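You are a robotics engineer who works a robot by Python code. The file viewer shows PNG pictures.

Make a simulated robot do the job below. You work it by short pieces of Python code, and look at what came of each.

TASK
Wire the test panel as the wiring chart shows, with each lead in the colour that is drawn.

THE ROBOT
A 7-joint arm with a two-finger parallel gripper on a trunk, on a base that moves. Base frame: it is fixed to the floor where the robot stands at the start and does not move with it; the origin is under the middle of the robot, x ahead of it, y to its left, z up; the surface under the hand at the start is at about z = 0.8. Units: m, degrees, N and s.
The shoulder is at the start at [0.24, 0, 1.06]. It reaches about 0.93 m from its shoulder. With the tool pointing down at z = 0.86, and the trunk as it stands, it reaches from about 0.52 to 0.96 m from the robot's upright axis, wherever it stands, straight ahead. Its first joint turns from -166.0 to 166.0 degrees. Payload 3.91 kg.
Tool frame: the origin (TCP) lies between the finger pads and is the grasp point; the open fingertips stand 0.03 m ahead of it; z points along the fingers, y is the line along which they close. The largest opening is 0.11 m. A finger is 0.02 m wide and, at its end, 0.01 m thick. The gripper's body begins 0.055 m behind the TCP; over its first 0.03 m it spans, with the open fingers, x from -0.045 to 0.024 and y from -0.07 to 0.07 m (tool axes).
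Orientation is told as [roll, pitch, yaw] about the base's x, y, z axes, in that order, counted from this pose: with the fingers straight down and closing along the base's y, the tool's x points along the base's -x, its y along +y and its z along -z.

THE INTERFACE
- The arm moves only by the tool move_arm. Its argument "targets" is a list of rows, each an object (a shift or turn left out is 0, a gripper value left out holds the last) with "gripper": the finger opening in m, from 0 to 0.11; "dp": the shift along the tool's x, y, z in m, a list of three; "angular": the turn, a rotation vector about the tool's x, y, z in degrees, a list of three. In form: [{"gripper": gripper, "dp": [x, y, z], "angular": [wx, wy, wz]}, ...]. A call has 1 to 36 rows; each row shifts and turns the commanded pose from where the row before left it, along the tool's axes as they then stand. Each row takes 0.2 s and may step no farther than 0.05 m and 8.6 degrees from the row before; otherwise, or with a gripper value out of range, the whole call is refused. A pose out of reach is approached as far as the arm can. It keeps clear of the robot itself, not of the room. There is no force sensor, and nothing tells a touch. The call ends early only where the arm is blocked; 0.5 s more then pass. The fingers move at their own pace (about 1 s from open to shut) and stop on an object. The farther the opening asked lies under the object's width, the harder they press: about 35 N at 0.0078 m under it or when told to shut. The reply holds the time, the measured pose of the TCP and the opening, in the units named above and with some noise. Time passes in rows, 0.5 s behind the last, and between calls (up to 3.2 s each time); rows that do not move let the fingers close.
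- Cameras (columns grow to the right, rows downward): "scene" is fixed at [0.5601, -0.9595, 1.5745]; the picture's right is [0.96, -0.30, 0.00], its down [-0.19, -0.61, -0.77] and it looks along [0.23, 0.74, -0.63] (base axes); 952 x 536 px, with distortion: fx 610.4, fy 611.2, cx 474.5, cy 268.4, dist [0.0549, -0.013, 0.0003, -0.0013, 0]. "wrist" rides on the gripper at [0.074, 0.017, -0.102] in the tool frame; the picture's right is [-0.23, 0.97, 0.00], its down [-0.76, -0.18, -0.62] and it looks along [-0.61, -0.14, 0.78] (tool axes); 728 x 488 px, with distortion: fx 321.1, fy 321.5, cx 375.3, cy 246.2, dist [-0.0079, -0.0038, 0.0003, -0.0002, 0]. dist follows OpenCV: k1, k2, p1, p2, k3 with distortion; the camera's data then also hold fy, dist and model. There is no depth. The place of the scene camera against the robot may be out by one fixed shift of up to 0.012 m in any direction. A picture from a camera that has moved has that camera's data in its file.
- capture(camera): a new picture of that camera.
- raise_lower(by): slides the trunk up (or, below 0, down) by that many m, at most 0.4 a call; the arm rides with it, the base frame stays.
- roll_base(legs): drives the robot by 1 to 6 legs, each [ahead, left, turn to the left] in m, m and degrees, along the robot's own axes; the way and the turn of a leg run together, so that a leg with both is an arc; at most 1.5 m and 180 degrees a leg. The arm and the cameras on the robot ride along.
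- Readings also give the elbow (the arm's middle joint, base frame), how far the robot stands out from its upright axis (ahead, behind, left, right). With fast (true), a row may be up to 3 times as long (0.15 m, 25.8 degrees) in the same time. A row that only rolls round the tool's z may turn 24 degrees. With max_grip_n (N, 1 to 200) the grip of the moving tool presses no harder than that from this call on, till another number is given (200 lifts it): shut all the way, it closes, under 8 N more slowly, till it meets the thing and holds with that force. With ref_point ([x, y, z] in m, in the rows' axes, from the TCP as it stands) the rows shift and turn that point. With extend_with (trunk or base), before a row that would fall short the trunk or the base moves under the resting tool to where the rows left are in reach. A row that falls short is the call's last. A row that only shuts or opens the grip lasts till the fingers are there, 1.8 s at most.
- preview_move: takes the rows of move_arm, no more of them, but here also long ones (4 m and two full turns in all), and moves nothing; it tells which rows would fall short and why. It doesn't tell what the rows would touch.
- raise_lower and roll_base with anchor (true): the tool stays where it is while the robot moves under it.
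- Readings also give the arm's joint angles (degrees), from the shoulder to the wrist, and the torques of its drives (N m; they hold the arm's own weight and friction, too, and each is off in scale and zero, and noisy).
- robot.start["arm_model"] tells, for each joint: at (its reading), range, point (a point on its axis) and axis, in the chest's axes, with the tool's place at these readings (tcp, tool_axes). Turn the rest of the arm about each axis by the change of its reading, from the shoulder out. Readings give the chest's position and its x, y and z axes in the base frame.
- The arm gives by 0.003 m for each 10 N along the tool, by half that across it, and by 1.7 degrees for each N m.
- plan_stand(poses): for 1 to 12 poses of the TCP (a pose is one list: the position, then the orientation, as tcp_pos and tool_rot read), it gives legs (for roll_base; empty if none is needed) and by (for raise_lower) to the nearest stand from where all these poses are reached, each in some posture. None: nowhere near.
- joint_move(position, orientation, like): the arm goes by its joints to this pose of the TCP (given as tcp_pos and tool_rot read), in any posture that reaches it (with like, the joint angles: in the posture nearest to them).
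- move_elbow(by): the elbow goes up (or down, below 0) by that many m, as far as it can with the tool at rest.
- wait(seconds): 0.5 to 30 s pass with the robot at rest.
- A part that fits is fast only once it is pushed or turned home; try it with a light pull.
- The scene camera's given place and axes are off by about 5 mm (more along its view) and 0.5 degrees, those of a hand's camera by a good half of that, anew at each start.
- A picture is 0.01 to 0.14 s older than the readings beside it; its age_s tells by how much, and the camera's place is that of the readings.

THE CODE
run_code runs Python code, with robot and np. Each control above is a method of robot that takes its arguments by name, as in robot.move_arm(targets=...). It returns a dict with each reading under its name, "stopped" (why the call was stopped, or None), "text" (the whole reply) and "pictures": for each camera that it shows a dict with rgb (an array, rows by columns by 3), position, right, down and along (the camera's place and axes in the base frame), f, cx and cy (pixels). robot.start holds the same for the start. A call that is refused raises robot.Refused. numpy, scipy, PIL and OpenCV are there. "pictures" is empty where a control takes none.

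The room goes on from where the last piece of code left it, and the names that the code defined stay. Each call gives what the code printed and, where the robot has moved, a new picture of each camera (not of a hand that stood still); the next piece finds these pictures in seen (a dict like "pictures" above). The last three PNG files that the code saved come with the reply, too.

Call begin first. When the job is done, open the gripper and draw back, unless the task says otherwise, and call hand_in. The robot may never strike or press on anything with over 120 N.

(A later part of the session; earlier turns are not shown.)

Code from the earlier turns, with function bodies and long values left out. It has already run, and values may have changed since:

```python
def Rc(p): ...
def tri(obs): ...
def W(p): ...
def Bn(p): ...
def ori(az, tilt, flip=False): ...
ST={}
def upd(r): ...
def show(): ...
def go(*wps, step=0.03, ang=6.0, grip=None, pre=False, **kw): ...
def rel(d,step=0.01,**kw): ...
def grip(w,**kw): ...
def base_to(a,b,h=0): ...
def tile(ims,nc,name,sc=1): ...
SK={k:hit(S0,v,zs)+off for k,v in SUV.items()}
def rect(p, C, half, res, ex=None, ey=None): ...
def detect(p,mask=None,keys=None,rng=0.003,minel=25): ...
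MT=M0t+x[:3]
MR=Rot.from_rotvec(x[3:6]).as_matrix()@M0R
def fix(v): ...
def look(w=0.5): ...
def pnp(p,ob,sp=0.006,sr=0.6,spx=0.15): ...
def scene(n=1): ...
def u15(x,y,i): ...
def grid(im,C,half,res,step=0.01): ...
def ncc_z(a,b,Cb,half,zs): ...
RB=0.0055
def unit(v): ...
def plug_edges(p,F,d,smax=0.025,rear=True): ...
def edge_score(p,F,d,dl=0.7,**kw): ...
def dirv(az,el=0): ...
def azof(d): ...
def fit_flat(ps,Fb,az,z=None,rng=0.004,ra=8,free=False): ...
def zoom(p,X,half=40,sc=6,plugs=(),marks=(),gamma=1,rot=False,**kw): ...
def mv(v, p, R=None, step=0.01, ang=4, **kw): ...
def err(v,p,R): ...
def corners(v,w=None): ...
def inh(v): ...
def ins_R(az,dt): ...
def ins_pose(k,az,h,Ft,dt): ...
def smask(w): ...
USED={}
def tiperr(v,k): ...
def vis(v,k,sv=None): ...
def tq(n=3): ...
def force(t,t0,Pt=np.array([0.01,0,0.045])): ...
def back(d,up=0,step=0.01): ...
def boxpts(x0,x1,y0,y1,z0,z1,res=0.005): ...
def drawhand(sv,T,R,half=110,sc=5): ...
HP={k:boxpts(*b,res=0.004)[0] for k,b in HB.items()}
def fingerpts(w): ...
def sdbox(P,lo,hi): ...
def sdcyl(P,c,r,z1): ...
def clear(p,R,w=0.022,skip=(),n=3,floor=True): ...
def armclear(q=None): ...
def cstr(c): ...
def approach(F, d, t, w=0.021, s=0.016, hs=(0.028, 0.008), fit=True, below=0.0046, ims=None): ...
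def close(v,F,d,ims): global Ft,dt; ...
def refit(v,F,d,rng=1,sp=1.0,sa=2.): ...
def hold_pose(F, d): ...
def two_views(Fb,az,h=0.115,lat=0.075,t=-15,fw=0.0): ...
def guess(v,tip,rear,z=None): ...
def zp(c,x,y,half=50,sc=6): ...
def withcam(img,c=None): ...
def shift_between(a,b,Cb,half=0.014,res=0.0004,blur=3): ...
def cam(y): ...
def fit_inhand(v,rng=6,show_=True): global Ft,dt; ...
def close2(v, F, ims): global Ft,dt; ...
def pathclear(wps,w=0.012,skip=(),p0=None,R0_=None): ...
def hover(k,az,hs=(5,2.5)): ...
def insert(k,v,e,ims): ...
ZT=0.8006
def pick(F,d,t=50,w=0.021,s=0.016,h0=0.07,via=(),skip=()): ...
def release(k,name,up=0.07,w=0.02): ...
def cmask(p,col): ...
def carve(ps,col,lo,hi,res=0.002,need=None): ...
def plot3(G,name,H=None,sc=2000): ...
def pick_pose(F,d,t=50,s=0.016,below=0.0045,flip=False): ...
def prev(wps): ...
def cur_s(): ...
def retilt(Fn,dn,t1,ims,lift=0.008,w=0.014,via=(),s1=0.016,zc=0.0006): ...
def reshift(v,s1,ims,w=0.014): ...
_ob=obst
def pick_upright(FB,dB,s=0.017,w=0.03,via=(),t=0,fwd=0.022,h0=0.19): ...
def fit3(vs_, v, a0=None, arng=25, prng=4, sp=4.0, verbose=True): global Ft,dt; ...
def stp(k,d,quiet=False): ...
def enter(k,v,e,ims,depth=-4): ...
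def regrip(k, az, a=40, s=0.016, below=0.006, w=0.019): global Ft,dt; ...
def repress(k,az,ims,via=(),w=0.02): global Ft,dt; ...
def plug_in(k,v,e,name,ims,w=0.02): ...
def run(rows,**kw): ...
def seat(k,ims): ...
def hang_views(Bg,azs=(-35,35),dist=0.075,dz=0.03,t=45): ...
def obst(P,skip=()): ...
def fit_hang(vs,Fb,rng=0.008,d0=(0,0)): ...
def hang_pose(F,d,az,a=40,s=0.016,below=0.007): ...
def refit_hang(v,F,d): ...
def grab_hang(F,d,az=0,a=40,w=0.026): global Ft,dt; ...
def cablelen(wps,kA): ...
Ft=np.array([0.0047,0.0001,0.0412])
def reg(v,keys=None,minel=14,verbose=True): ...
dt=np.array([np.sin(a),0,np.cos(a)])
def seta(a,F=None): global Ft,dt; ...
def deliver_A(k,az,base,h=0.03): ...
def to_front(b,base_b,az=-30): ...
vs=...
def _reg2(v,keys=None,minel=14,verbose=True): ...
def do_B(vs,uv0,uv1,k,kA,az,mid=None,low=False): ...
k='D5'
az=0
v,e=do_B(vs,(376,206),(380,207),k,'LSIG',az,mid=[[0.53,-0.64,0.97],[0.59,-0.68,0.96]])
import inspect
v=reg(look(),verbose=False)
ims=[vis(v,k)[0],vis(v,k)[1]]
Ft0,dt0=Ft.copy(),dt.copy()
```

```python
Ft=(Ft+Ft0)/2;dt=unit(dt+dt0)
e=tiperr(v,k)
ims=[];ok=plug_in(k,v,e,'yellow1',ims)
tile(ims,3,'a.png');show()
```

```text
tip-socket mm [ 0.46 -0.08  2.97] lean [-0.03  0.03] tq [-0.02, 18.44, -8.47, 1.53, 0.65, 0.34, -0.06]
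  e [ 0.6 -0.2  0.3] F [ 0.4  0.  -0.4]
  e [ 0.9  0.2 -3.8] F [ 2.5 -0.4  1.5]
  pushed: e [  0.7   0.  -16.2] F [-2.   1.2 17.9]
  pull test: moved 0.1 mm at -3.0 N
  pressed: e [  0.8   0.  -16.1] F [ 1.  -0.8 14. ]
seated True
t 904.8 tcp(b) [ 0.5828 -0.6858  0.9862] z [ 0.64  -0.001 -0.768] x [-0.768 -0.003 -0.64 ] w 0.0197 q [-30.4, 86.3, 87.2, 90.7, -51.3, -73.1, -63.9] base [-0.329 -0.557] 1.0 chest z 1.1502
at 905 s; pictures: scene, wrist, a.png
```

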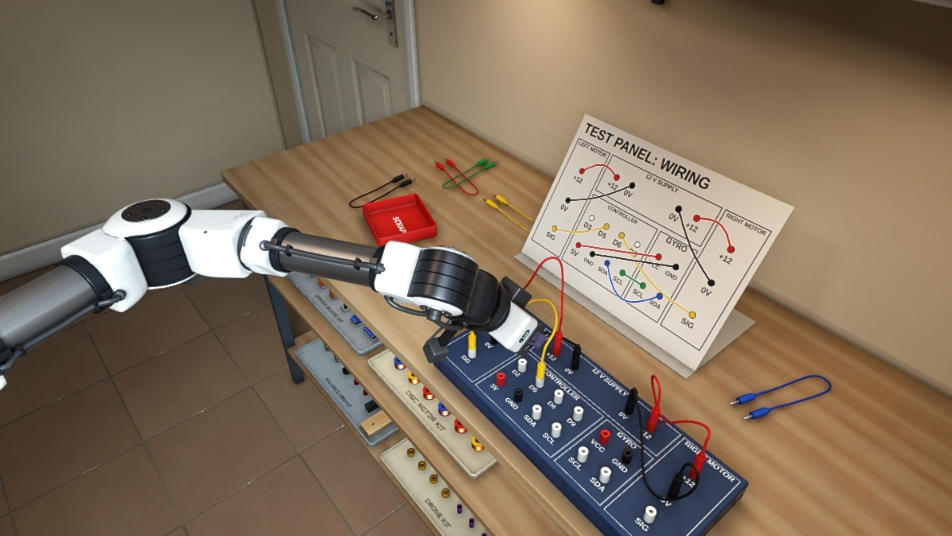

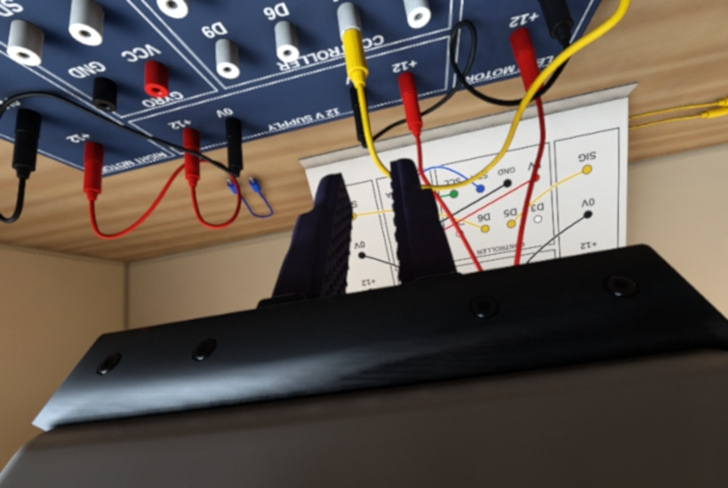

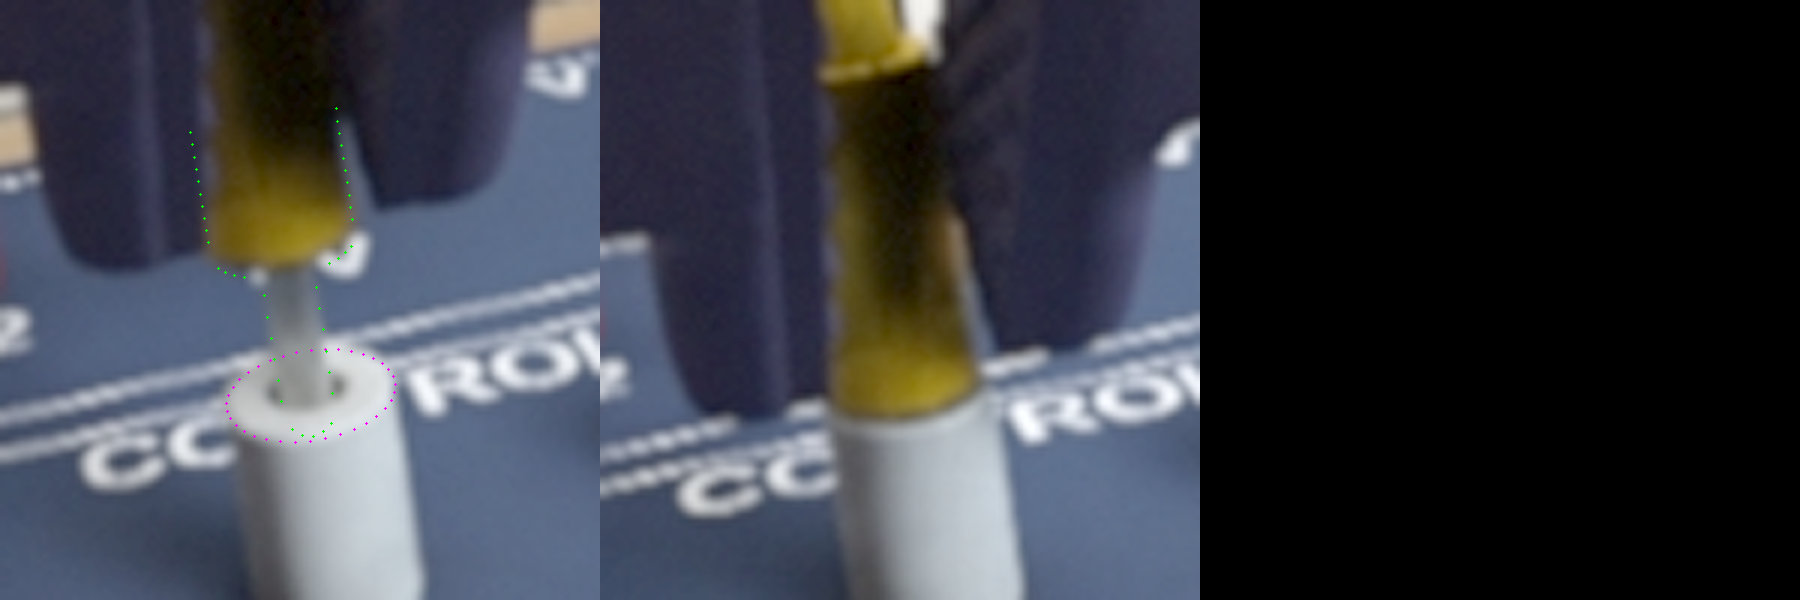

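```python
go(([0.50,-0.686,1.0],ori(0,40)),([0.45,-0.60,1.12],ori(0,30)),step=0.02)
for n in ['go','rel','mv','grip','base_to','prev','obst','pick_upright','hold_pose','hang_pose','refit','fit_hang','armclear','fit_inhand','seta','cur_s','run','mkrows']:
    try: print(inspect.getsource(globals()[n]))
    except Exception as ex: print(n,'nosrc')
show()
```

```text
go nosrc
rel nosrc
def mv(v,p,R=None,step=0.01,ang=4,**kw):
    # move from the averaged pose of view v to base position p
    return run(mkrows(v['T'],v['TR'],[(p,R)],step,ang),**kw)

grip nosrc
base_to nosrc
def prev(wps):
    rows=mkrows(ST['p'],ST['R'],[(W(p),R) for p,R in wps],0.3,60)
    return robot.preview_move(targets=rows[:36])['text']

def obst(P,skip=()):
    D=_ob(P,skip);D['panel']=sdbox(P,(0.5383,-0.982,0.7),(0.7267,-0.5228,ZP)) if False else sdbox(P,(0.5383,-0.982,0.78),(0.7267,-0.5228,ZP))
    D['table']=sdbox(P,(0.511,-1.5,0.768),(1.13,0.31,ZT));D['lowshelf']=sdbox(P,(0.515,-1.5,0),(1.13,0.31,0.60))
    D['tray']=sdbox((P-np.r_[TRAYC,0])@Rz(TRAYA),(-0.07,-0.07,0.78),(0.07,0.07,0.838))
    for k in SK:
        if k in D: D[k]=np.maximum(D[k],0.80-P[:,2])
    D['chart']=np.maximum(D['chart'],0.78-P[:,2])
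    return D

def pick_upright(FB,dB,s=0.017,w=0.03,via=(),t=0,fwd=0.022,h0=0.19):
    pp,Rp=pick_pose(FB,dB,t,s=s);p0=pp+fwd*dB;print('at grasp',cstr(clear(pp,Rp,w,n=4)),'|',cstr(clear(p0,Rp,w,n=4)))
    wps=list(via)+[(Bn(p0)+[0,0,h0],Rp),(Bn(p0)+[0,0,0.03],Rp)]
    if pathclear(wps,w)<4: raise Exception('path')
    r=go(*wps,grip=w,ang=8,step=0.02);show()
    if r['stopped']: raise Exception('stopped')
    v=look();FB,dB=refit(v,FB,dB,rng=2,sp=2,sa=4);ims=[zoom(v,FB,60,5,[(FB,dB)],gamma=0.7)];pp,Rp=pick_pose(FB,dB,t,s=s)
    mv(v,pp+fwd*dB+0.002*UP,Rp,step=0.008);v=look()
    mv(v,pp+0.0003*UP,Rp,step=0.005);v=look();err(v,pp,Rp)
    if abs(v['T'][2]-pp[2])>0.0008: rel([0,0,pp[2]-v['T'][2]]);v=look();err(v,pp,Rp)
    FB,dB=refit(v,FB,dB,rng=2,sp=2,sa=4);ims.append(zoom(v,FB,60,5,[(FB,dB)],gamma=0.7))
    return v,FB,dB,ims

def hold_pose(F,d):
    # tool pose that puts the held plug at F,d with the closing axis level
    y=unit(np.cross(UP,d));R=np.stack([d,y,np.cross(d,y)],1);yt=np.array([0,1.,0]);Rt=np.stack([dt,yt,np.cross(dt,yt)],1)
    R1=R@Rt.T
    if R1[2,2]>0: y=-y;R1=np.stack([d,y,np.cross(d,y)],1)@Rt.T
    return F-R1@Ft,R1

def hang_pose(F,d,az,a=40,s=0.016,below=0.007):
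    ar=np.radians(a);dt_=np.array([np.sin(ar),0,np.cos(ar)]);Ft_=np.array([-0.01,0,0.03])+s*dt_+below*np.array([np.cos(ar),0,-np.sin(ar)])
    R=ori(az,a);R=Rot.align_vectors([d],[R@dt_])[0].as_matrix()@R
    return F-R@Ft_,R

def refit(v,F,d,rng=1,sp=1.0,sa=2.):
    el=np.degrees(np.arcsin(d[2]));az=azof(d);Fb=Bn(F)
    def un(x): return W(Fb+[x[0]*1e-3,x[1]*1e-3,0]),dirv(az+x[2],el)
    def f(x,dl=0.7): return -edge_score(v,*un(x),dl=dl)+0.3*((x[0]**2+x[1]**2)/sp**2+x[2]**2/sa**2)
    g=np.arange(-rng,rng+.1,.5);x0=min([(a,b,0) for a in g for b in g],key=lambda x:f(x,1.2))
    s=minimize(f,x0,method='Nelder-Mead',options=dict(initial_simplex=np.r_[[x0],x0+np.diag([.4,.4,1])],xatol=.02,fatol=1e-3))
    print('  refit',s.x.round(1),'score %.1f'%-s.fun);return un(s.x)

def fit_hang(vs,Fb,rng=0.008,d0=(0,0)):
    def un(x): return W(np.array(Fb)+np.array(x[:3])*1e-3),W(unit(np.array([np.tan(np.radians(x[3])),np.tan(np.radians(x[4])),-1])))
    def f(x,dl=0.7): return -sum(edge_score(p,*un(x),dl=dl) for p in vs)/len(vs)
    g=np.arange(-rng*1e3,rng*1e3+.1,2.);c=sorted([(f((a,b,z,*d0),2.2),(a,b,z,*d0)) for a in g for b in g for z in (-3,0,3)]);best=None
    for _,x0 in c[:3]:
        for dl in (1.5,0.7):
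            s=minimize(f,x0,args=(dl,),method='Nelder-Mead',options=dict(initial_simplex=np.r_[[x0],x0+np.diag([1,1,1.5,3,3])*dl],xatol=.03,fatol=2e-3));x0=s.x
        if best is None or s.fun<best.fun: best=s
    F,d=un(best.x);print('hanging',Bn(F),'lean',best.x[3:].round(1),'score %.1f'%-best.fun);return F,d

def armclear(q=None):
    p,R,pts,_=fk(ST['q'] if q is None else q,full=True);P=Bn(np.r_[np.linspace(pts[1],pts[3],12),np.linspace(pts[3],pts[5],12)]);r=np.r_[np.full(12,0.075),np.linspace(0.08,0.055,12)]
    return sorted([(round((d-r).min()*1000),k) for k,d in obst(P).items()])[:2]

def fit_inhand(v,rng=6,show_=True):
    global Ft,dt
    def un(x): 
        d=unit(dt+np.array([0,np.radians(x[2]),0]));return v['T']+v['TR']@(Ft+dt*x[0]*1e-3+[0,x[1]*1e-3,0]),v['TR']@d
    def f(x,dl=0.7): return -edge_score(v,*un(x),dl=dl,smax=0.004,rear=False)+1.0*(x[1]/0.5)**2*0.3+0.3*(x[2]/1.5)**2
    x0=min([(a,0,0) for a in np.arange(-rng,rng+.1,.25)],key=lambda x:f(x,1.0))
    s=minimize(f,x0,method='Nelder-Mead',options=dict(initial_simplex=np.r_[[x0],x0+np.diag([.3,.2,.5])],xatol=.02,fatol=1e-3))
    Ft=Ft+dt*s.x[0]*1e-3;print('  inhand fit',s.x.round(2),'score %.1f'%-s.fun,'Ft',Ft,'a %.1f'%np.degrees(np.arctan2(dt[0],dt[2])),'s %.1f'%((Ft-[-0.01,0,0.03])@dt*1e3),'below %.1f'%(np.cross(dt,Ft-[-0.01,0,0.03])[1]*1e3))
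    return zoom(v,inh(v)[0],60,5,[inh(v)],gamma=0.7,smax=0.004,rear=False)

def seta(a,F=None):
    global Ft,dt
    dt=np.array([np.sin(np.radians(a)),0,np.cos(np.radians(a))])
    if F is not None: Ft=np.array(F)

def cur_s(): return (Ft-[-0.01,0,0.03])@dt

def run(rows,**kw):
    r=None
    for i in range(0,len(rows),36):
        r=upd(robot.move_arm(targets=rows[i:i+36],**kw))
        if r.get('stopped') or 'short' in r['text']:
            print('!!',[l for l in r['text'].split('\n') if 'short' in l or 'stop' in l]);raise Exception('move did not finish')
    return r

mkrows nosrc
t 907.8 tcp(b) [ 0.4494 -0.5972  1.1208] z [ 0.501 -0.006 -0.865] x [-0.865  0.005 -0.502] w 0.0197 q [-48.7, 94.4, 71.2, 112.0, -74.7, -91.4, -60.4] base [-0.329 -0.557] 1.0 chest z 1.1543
at 908 s; pictures: scene, wrist
```

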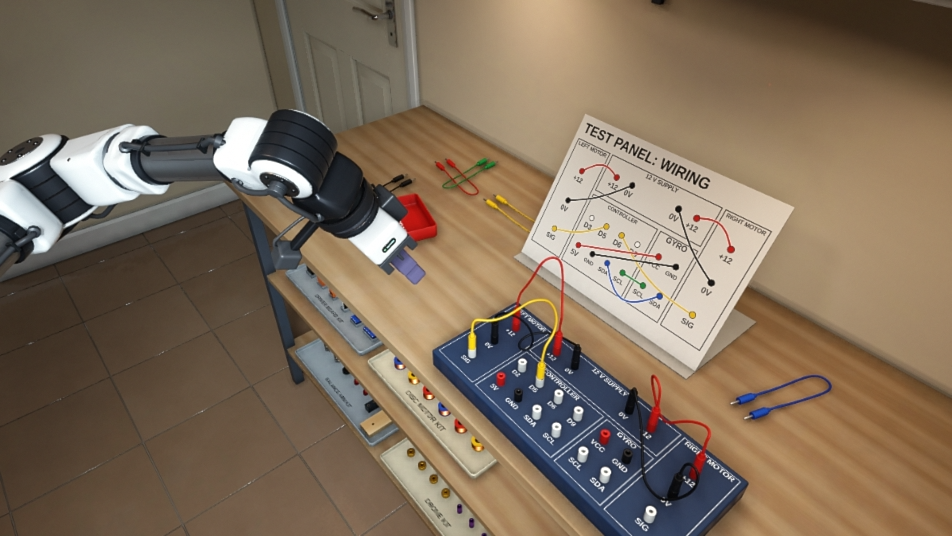

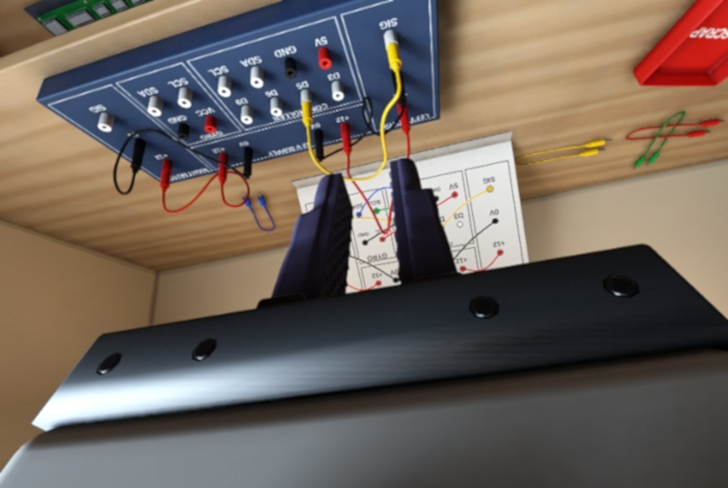

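```python
for a in (0.94,0.965):
  for t in (0,20,30,35,40,45,50):
    pp,Rp=pick_pose(W([a,-0.235,ZT+RB]),dirv(90),t);print(a,t,cstr(clear(pp,Rp,0.021,n=4)))
print({k:(v.min(0).round(3),v.max(0).round(3)) for k,v in HP.items()})
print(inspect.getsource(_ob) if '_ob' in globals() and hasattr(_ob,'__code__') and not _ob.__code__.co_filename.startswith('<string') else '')
```

```text
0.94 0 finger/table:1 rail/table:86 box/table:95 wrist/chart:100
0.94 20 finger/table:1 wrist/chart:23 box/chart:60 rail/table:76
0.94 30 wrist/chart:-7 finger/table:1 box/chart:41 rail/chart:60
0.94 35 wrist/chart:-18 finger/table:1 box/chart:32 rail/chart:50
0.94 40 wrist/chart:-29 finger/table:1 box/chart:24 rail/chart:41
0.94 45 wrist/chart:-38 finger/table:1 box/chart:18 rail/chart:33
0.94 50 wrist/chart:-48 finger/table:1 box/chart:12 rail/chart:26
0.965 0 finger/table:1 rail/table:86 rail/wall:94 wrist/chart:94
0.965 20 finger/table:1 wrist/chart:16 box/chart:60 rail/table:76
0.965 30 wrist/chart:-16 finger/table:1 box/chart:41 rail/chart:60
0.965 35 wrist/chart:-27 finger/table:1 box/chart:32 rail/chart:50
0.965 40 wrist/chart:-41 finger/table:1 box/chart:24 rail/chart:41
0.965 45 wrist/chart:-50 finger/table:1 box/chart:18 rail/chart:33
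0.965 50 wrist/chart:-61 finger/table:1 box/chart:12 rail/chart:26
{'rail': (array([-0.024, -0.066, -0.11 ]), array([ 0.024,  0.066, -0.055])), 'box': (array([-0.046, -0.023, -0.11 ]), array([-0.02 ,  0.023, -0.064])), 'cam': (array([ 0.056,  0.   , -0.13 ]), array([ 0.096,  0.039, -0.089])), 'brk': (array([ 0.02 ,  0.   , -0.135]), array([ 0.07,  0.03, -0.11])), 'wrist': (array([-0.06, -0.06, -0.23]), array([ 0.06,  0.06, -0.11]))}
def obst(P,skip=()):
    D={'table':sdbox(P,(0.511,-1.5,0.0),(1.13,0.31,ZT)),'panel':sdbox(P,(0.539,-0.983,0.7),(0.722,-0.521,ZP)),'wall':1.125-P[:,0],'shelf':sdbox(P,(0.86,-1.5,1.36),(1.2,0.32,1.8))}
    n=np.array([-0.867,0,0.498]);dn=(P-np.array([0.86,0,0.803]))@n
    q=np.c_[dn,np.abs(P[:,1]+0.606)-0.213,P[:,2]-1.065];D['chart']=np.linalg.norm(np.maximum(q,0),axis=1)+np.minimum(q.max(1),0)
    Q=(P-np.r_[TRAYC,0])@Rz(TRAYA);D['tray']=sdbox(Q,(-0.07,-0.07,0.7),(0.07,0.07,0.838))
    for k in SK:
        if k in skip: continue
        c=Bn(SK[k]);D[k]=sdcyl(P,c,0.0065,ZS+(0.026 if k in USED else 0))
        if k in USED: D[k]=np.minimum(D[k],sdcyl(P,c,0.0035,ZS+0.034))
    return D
at 908 s; pictures: none, as the robot has not moved
```

```python
base_to(0.0,-0.25);show()
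wps=[([0.88,-0.22,1.02],ori(20,10)),([0.93,-0.19,0.93],ori(50,0))]
print(prev(wps));pathclear(wps,0.11)
go(*wps,grip=0.11,step=0.025);v1=look();show();print(armclear())
wps=[([0.95,-0.19,0.90],ori(90,0))]
print(prev(wps));pathclear(wps,0.11)
go(*wps,grip=0.11,step=0.025);v2=look();show();print(armclear())
C=W([0.95,-0.29,ZT+RB])
tile([grid(rect(u,C,0.12,0.0003),C,0.12,0.0003,0.02) for u in (v1,v2)],2,'a.png')
```

```text
t 911.1 tcp(b) [ 0.7782 -0.2889  1.1177] z [ 0.5   -0.004 -0.866] x [-0.866  0.008 -0.5  ] w 0.0197 q [-48.6, 94.4, 71.2, 112.0, -74.6, -91.5, -60.4] base [-0.002 -0.245] 0.7 chest z 1.1542
every row is in reach
path: wrist/shelf:79 finger/table:99
t 915.1 tcp(b) [ 0.9296 -0.19    0.9327] z [ 0.  0. -1.] x [-0.64  -0.768  0.   ] w 0.1094 q [-25.7, 83.6, 79.6, 45.3, -78.2, -92.9, -68.2] base [-0.002 -0.245] 0.7 chest z 1.1608
[(141, 'wall'), (165, 'shelf')]
every row is in reach
path: finger/table:69
t 917.5 tcp(b) [ 0.9493 -0.1911  0.899 ] z [-0.005 -0.002 -1.   ] x [-0.002 -1.     0.002] w 0.1094 q [-17.7, 81.8, 76.2, 29.5, -74.0, -89.7, -100.2] base [-0.002 -0.245] 0.7 chest z 1.1608
[(120, 'wall'), (162, 'chart')]
at 917 s; pictures: scene, wrist, a.png
```

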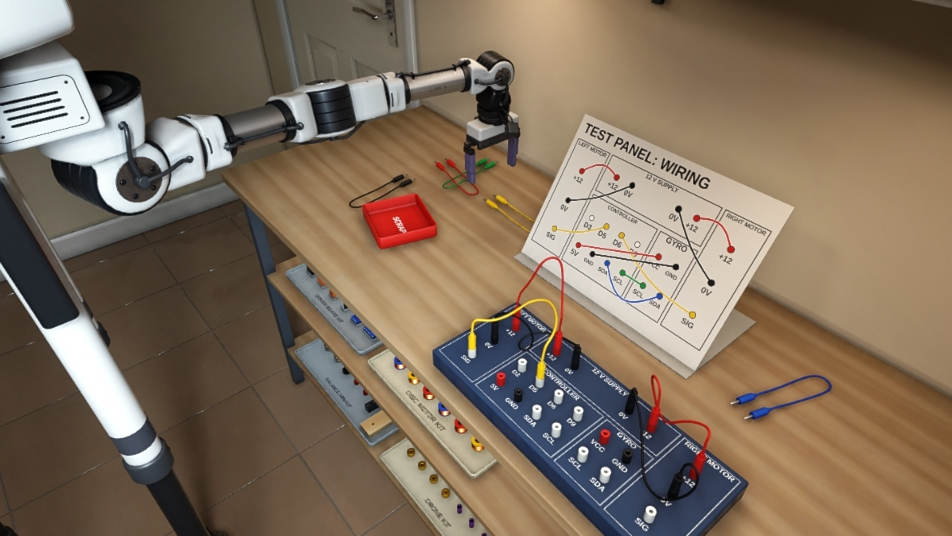

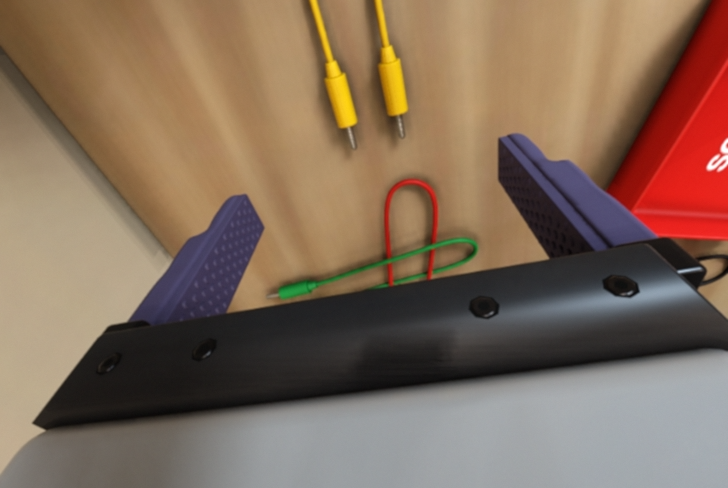

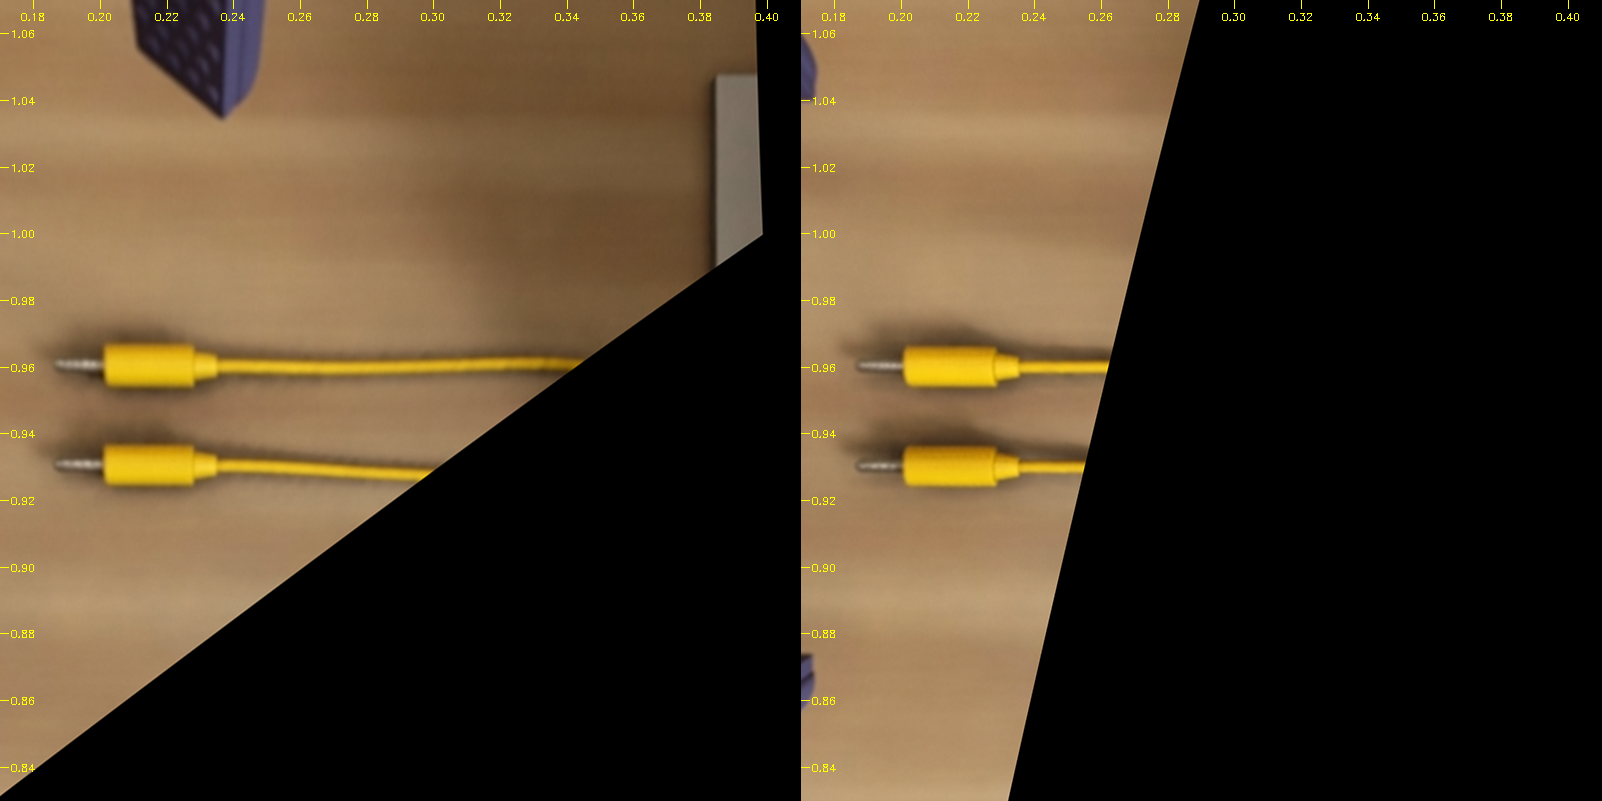

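```python
F,d=fit_flat([v1,v2],(0.930,-0.2015),90,rng=0.002,free=True)
F,d=fit_flat([v1,v2],(0.930,-0.2015),90,rng=0.002)
for t in (20,30,35,40,45,50):
    pp,Rp=pick_pose(F,d,t);print(t,cstr(clear(pp,Rp,0.021,n=4)))
for Fb,a_ in (((0.91,-0.195),80),((0.90,-0.195),80),((0.90,-0.195),72)):
    pp,Rp=pick_pose(W([*Fb,ZT+RB]),dirv(a_),50);print(Fb,a_,cstr(clear(pp,Rp,0.021,n=4)),prev([(Bn(pp),Rp)]))
C=W([0.97,-0.09,ZT+0.002])
tile([grid(rect(u,C,0.10,0.00025),C,0.10,0.00025,0.02) for u in (v1,v2)],2,'a.png')
```

```text
plug front [ 0.9301 -0.2023  0.8069] az 90.1 el -4.2 score 8.4
plug front [ 0.9302 -0.2019  0.8061] az 90.9 el 0.0 score 8.2
20 finger/table:1 wrist/chart:56 rail/table:76 box/table:77
30 finger/table:1 wrist/chart:20 box/table:64 rail/table:68
35 finger/table:1 wrist/chart:3 box/table:57 rail/table:63
40 wrist/chart:-8 finger/table:1 box/table:50 rail/table:57
45 wrist/chart:-20 finger/table:1 box/table:42 box/chart:50
50 wrist/chart:-31 finger/table:1 box/table:34 box/chart:44
(0.91, -0.195) 80 finger/table:1 wrist/chart:10 box/table:34 rail/table:45 would fall short: row 2, 3 (row 2: joint 7 at its end (1 is at the shoulder); short by 0.002 m and 3.0 degrees; another posture of the arm reaches the last pose; with extend_with the robot looks for a place from which the rows are in reach)
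(0.9, -0.195) 80 finger/table:1 wrist/chart:18 box/table:34 rail/table:45 would fall short: row 3 (row 3: joint 7 at its end (1 is at the shoulder); short by 0.033 m and 60.0 degrees; another posture of the arm reaches the last pose; with extend_with the robot looks for a place from which the rows are in reach)
(0.9, -0.195) 72 finger/table:1 box/table:34 wrist/chart:40 rail/table:45 would fall short: row 3 (row 3: joint 7 at its end (1 is at the shoulder); short by 0.029 m and 49.0 degrees; another posture of the arm reaches the last pose; with extend_with the robot looks for a place from which the rows are in reach)
at 917 s; pictures: scene, wrist, a.png
```

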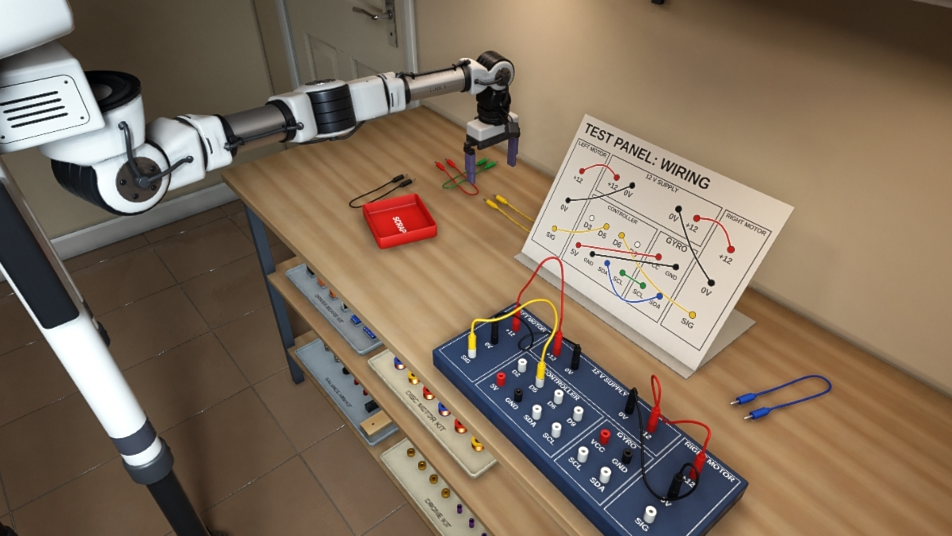

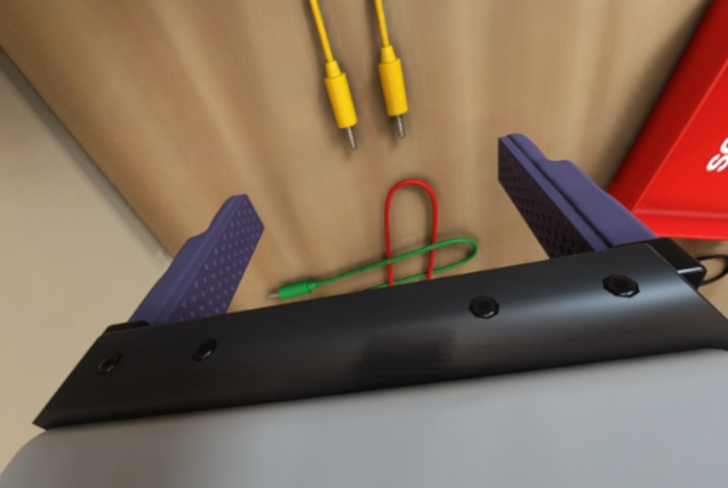

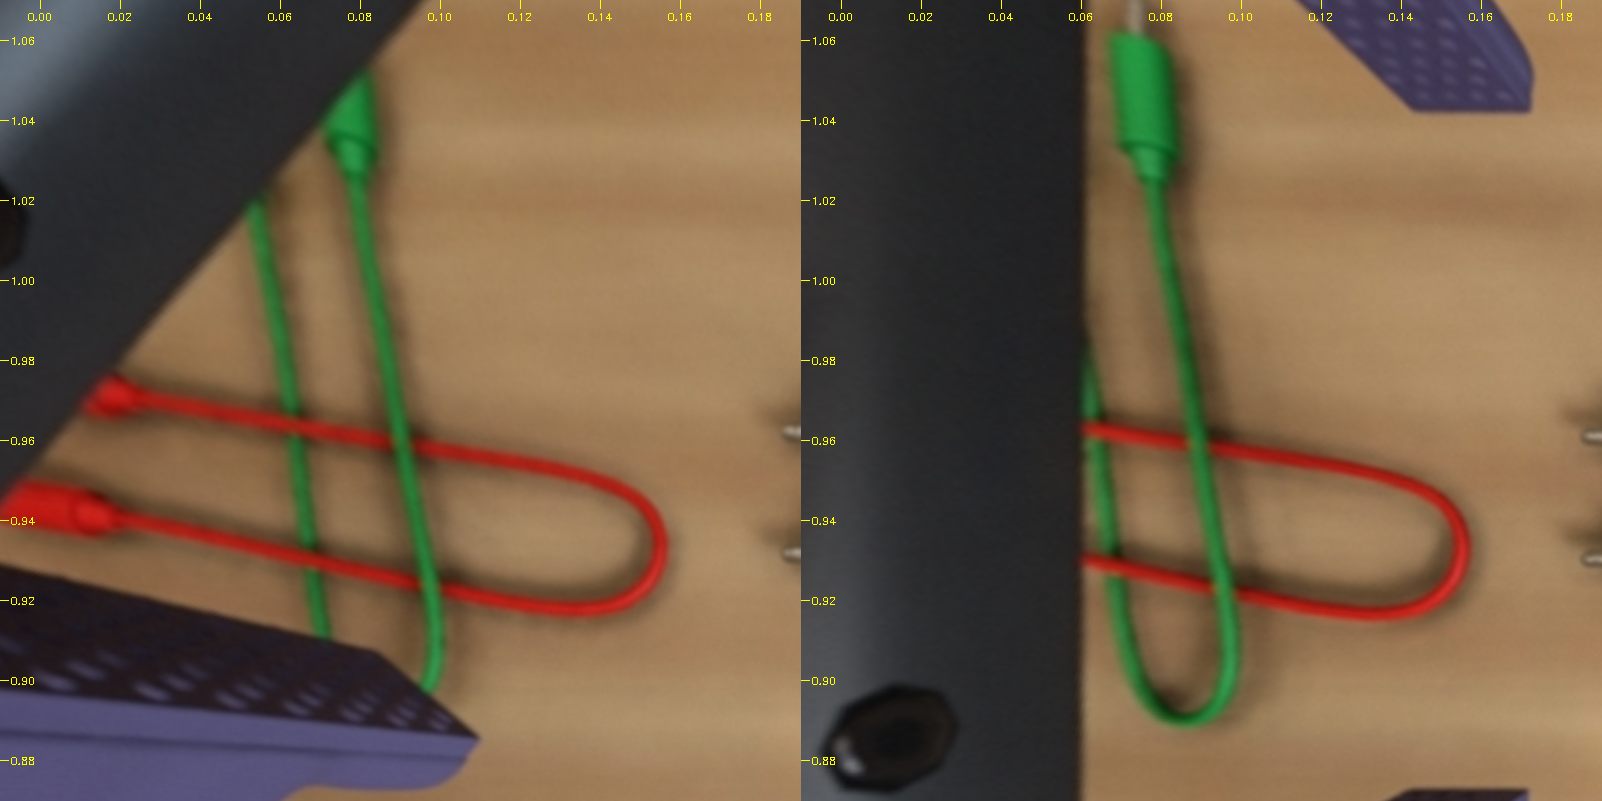

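```python
print([(j['range']) for j in robot.start['arm_model']['joints']] if 'joints' in robot.start['arm_model'] else robot.start['arm_model'])
p0,R0p=pick_pose(F,d,0)
for Fb,a_ in (((0.90,-0.195),65),((0.90,-0.20),55),((0.90,-0.21),45),((0.90,-0.22),35),((0.89,-0.23),25)):
    Fn=W([*Fb,ZT+RB]);w_=[(Bn(p0),R0p)]+[(Bn(pick_pose(Fn,dirv(a_),t)[0]),pick_pose(Fn,dirv(a_),t)[1]) for t in (0,25,50)]
    pp,Rp=pick_pose(Fn,dirv(a_),50);print(Fb,a_,cstr(clear(pp,Rp,0.021,n=4)),prev(w_)[:120])
```

```text
{'at': [80.54, 106.41, -55.42, 123.14, -55.93, 107.55, -126.85], 'range': [[-164.0, 164.0], [-66.0, 124.0], [-147.0, 147.0], [2.0, 147.0], [-164.0, 164.0], [-115.0, 115.0], [-172.0, 172.0]], 'point': [[0.1, 0.0, 0.1], [0.1, 0.0, 0.0], [0.117, -0.1022, 0.0305], [0.1845, -0.3303, 0.1209], [0.2701, -0.2647, 0.1745], [0.4101, -0.0779, 0.2483], [0.4101, -0.0779, 0.1783]], 'axis': [[0.0, 0.0, -1.0], [-0.9864, -0.1643, 0.0], [0.1576, -0.9463, 0.2824], [-0.5981, 0.1361, 0.7898], [0.5718, 0.763, 0.3015], [-0.8002, 0.5998, -0.0001], [0.0001, 0.0, -1.0]], 'slides': [False, False, False, False, False, False, False], 'tcp': [0.4101, -0.0779, 0.0433], 'tool_axes': [[-1.0, 0.0, -0.0001], [0.0, 1.0, 0.0], [0.0001, 0.0, -1.0]]}
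(0.9, -0.195) 65 finger/table:1 box/table:34 rail/tray:38 rail/table:45 every row is in reach
(0.9, -0.2) 55 finger/table:1 rail/tray:27 box/table:34 rail/table:45 every row is in reach
(0.9, -0.21) 45 finger/table:1 rail/tray:21 box/table:34 rail/table:45 every row is in reach
(0.9, -0.22) 35 finger/table:1 rail/tray:17 box/table:34 box/tray:39 every row is in reach
(0.89, -0.23) 25 finger/table:1 rail/tray:10 box/tray:22 box/table:34 every row is in reach
at 917 s; pictures: scene, wrist
```

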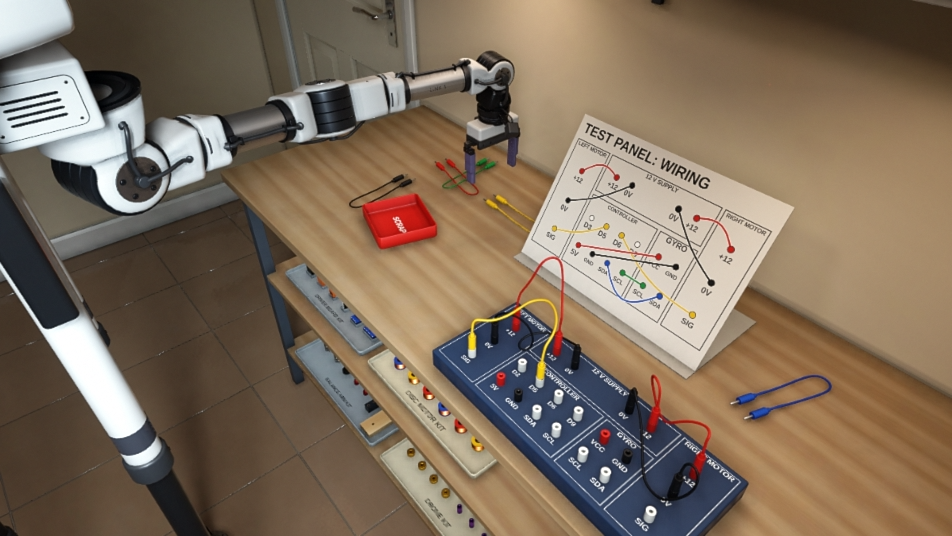

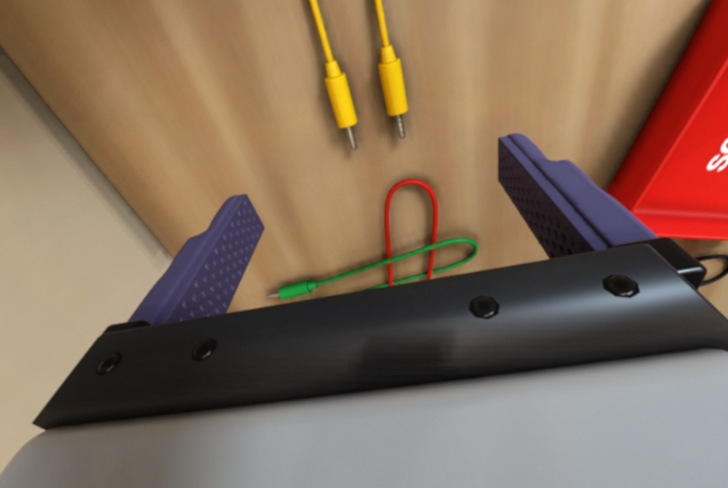

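```python
F,d=W([0.9302,-0.2019,ZT+RB]),dirv(90.5)
v,F,d,ims=pick_upright(F,d,s=0.016,w=0.021,h0=0.07)
v=close2(v,F,ims);Ft[1]=0.0001
tile(ims,3,'a.png');show()
```

```text
at grasp finger/table:1 rail/table:86 rail/tray:94 box/table:95 | finger/table:1 rail/table:86 rail/tray:89 box/table:95
path: finger/table:68 finger/table:31
t 922.8 tcp(b) [ 0.9326 -0.1876  0.8604] z [ 0.005  0.    -1.   ] x [-0.007  1.     0.   ] w 0.0207 q [-24.2, 78.6, 81.8, 40.9, -76.3, -86.4, 73.9] base [-0.002 -0.245] 0.7 chest z 1.1612
  refit [ 1.8  0.3 -0.4] score 7.6
err mm [-0.3  0.5 -0.8] deg [-0.08  0.17  0.11] w 0.0207 tq [-0.06, 22.14, -4.56, 2.34, 0.04, 0.0, -0.11]
  refit [-0.4 -0.1  0.4] score 7.1
width 0.0107
  inhand fit [ 0.29 -0.23  0.88] score 5.5 Ft [0.0054 0.0003 0.0252] a 90.0 s 15.4 below 4.8
t 928.9 tcp(b) [ 0.932  -0.2073  0.8313] z [-0.003  0.    -1.   ] x [0.005 1.    0.   ] w 0.0107 q [-21.1, 76.4, 80.6, 37.8, -74.3, -85.1, 74.7] base [-0.002 -0.245] 0.7 chest z 1.1564
at 929 s; pictures: scene, wrist, a.png
```

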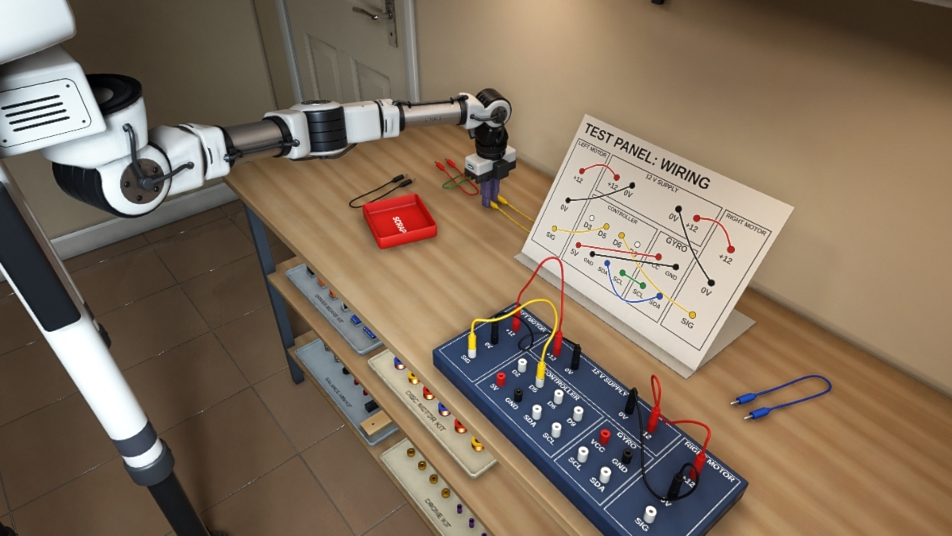

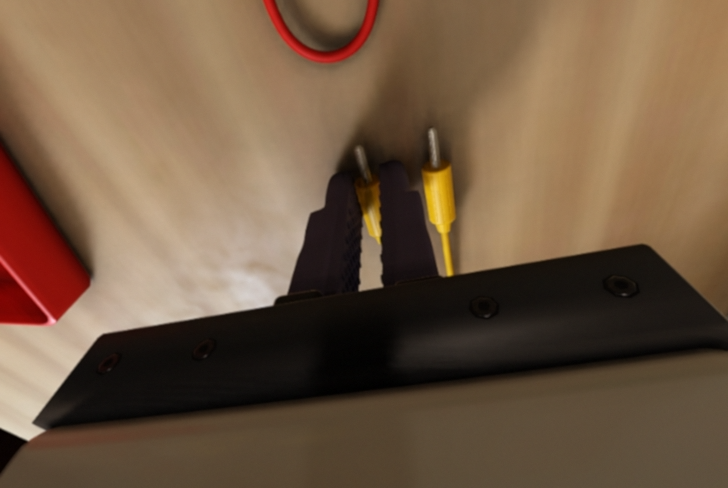

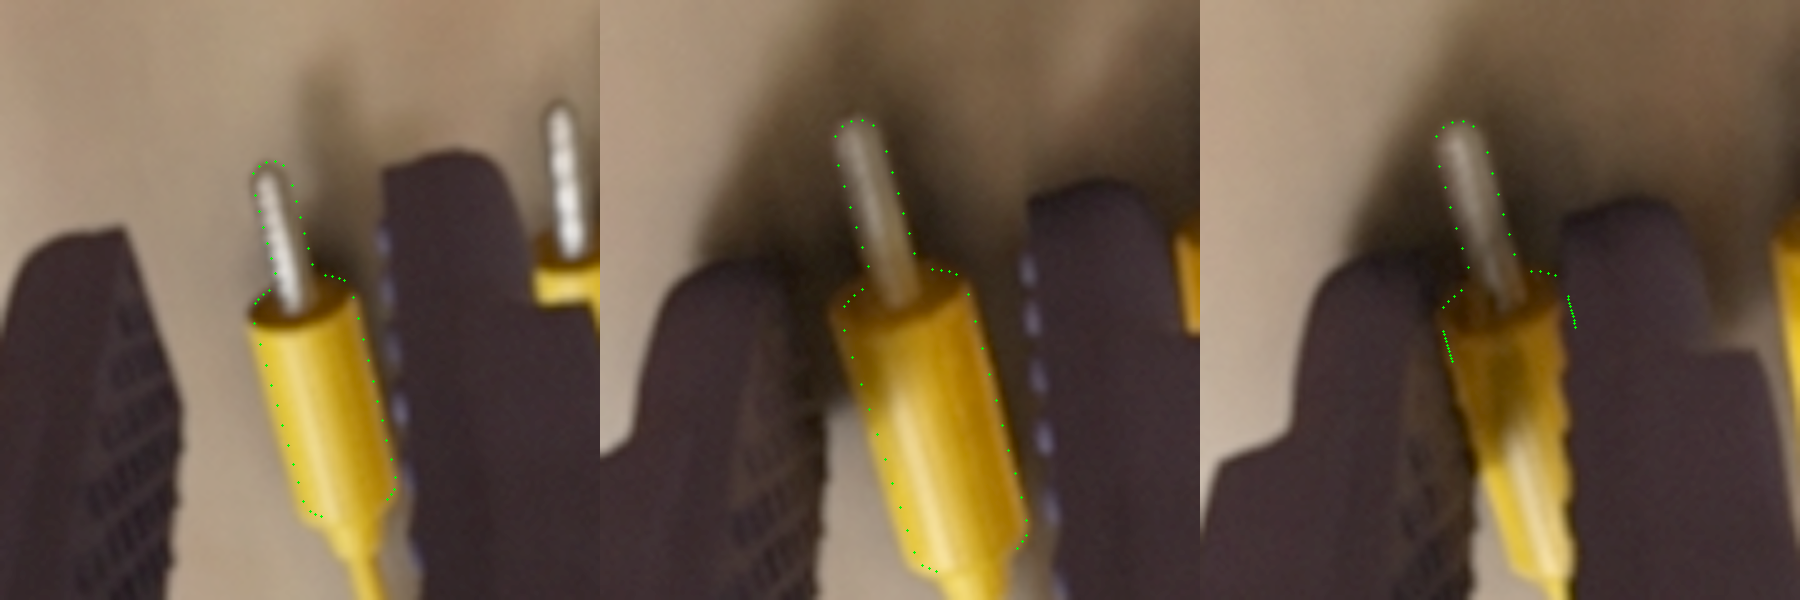

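```python
Fn,dn=W([0.912,-0.198,ZT+RB]),dirv(68)
print(prev([(Bn(pick_pose(Fn,dn,t)[0]),pick_pose(Fn,dn,t)[1]) for t in (0,25,50)]))
ims=[];v=retilt(Fn,dn,50,ims);Ft[1]=0.0001
show();print(armclear());tile(ims,3,'a.png')
```

```text
every row is in reach
station finger/table:1 box/table:34 wrist/chart:41 rail/table:45
path: finger/table:8
err mm [2.2 0.4 1.2] deg [-0.26  0.02  0.  ] w 0.014 tq [-0.15, 19.53, -6.22, -0.06, 0.83, -0.42, -0.04]
err mm [ 1.8  0.1 -0.5] deg [-0.28  0.04  0.02] w 0.014 tq [-0.31, 20.14, -6.38, 0.01, 0.85, -0.45, -0.05]
width 0.01
  inhand fit [ 3.87 -0.16  0.38] score 5.9 Ft [0.0063 0.0003 0.0413] a 40.3 s 19.2 below 5.1
t 939.3 tcp(b) [ 0.9015 -0.228   0.8275] z [ 0.286  0.707 -0.647] x [0.242 0.6   0.763] w 0.01 q [-19.6, 80.3, 106.2, 65.0, -43.6, -95.3, 60.0] base [-0.002 -0.245] 0.7 chest z 1.1481
[(40, 'chart'), (105, 'table')]
at 939 s; pictures: scene, wrist, a.png
```

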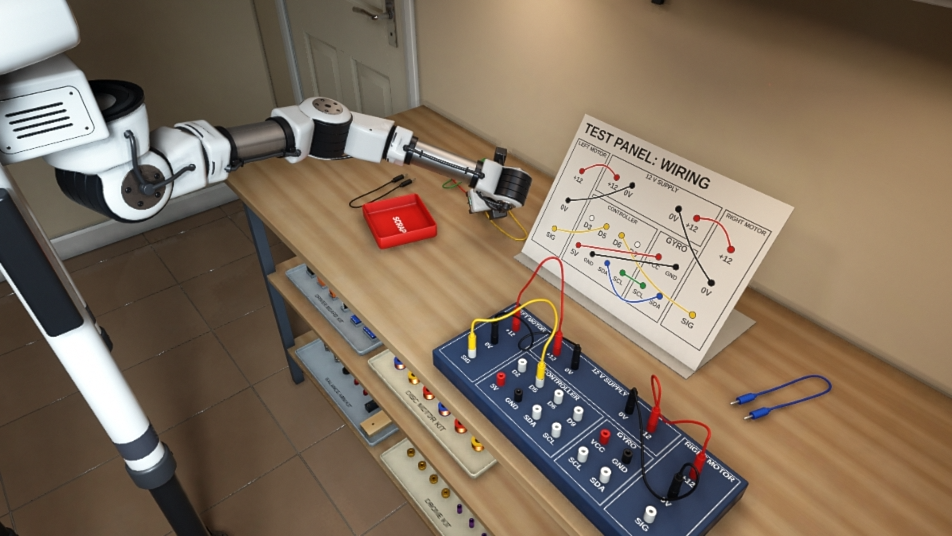

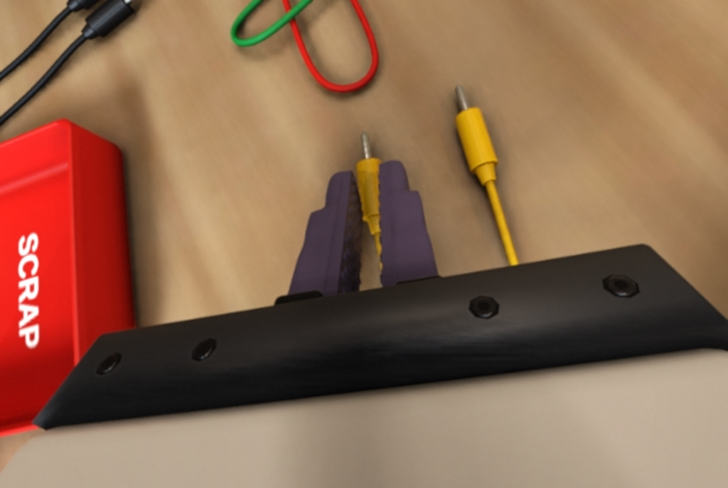

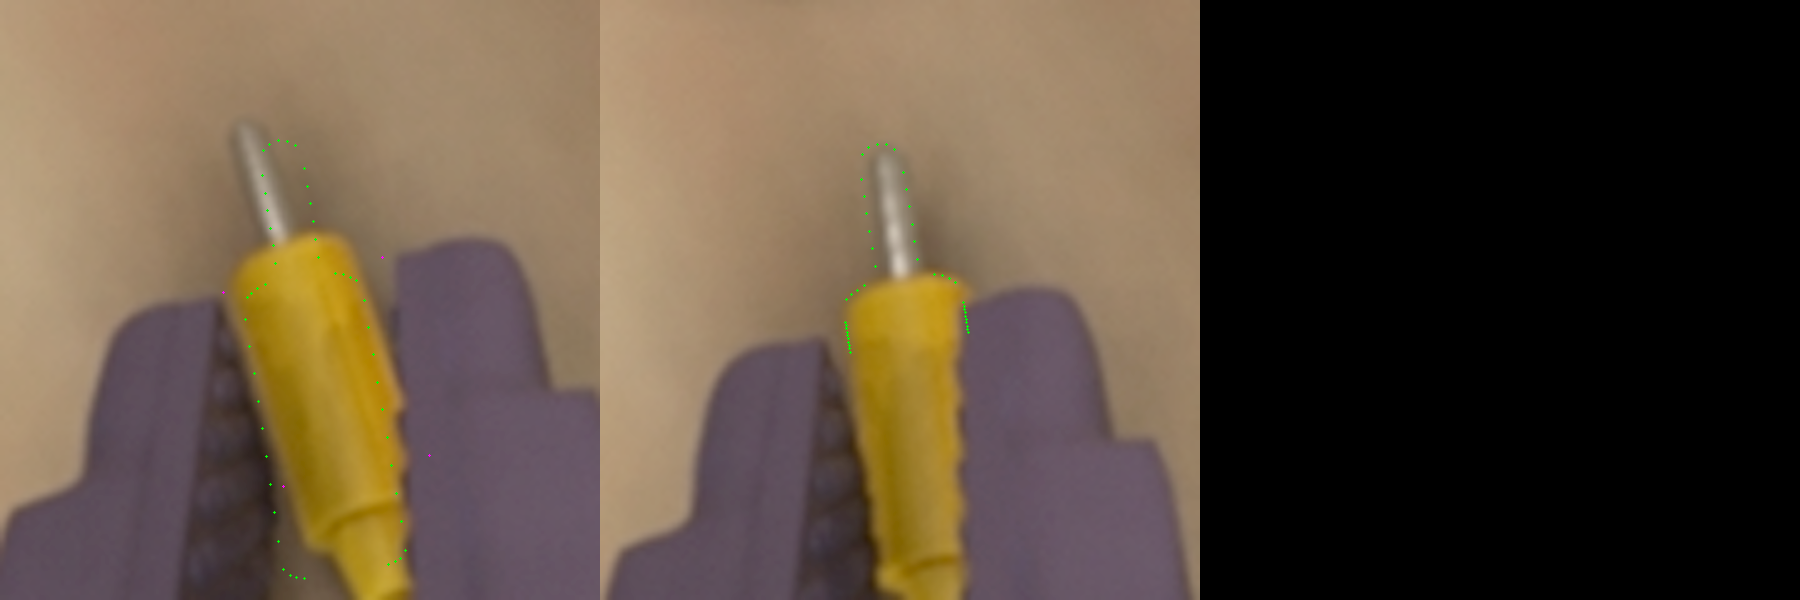

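```python
F_,d_=inh(v);print(Bn(F_),Bn(d_))
grip(0.015);v=look();ims=[zoom(v,F_,60,5,[(F_,d_)],gamma=0.7)]
dd=Bn(d_);dd[2]=0
rel(unit(dd)*0.0035,step=0.002);v=look();ims.append(zoom(v,F_,60,5,[(F_,d_)],gamma=0.7))
F_=W([*Bn(F_)[:2],ZT+RB])
v=close2(v,F_,ims);Ft[1]=0.0001;show()
Fs,ds=Ft.copy(),dt.copy();ims.append(fit3([v],v,a0=50,arng=20,prng=2,sp=1.5));Ft,dt=Fs,ds
tile(ims,2,'a.png')
```

```text
[ 0.9151 -0.1951  0.8061] [0.3746 0.9272 0.    ]
width 0.0104
  inhand fit [ 0.75 -0.47 -0.42] score 6.1 Ft [0.0058 0.0003 0.0404] a 40.3 s 18.1 below 5.3
t 943.0 tcp(b) [ 0.902  -0.2256  0.8286] z [ 0.286  0.707 -0.647] x [0.242 0.6   0.763] w 0.0104 q [-19.8, 80.2, 106.3, 64.9, -43.5, -95.1, 60.1] base [-0.002 -0.245] 0.7 chest z 1.1481
  fit3 Ft [ 0.0053 -0.0001  0.0401] a 27.6 score 5.5
at 943 s; pictures: scene, wrist, a.png
```

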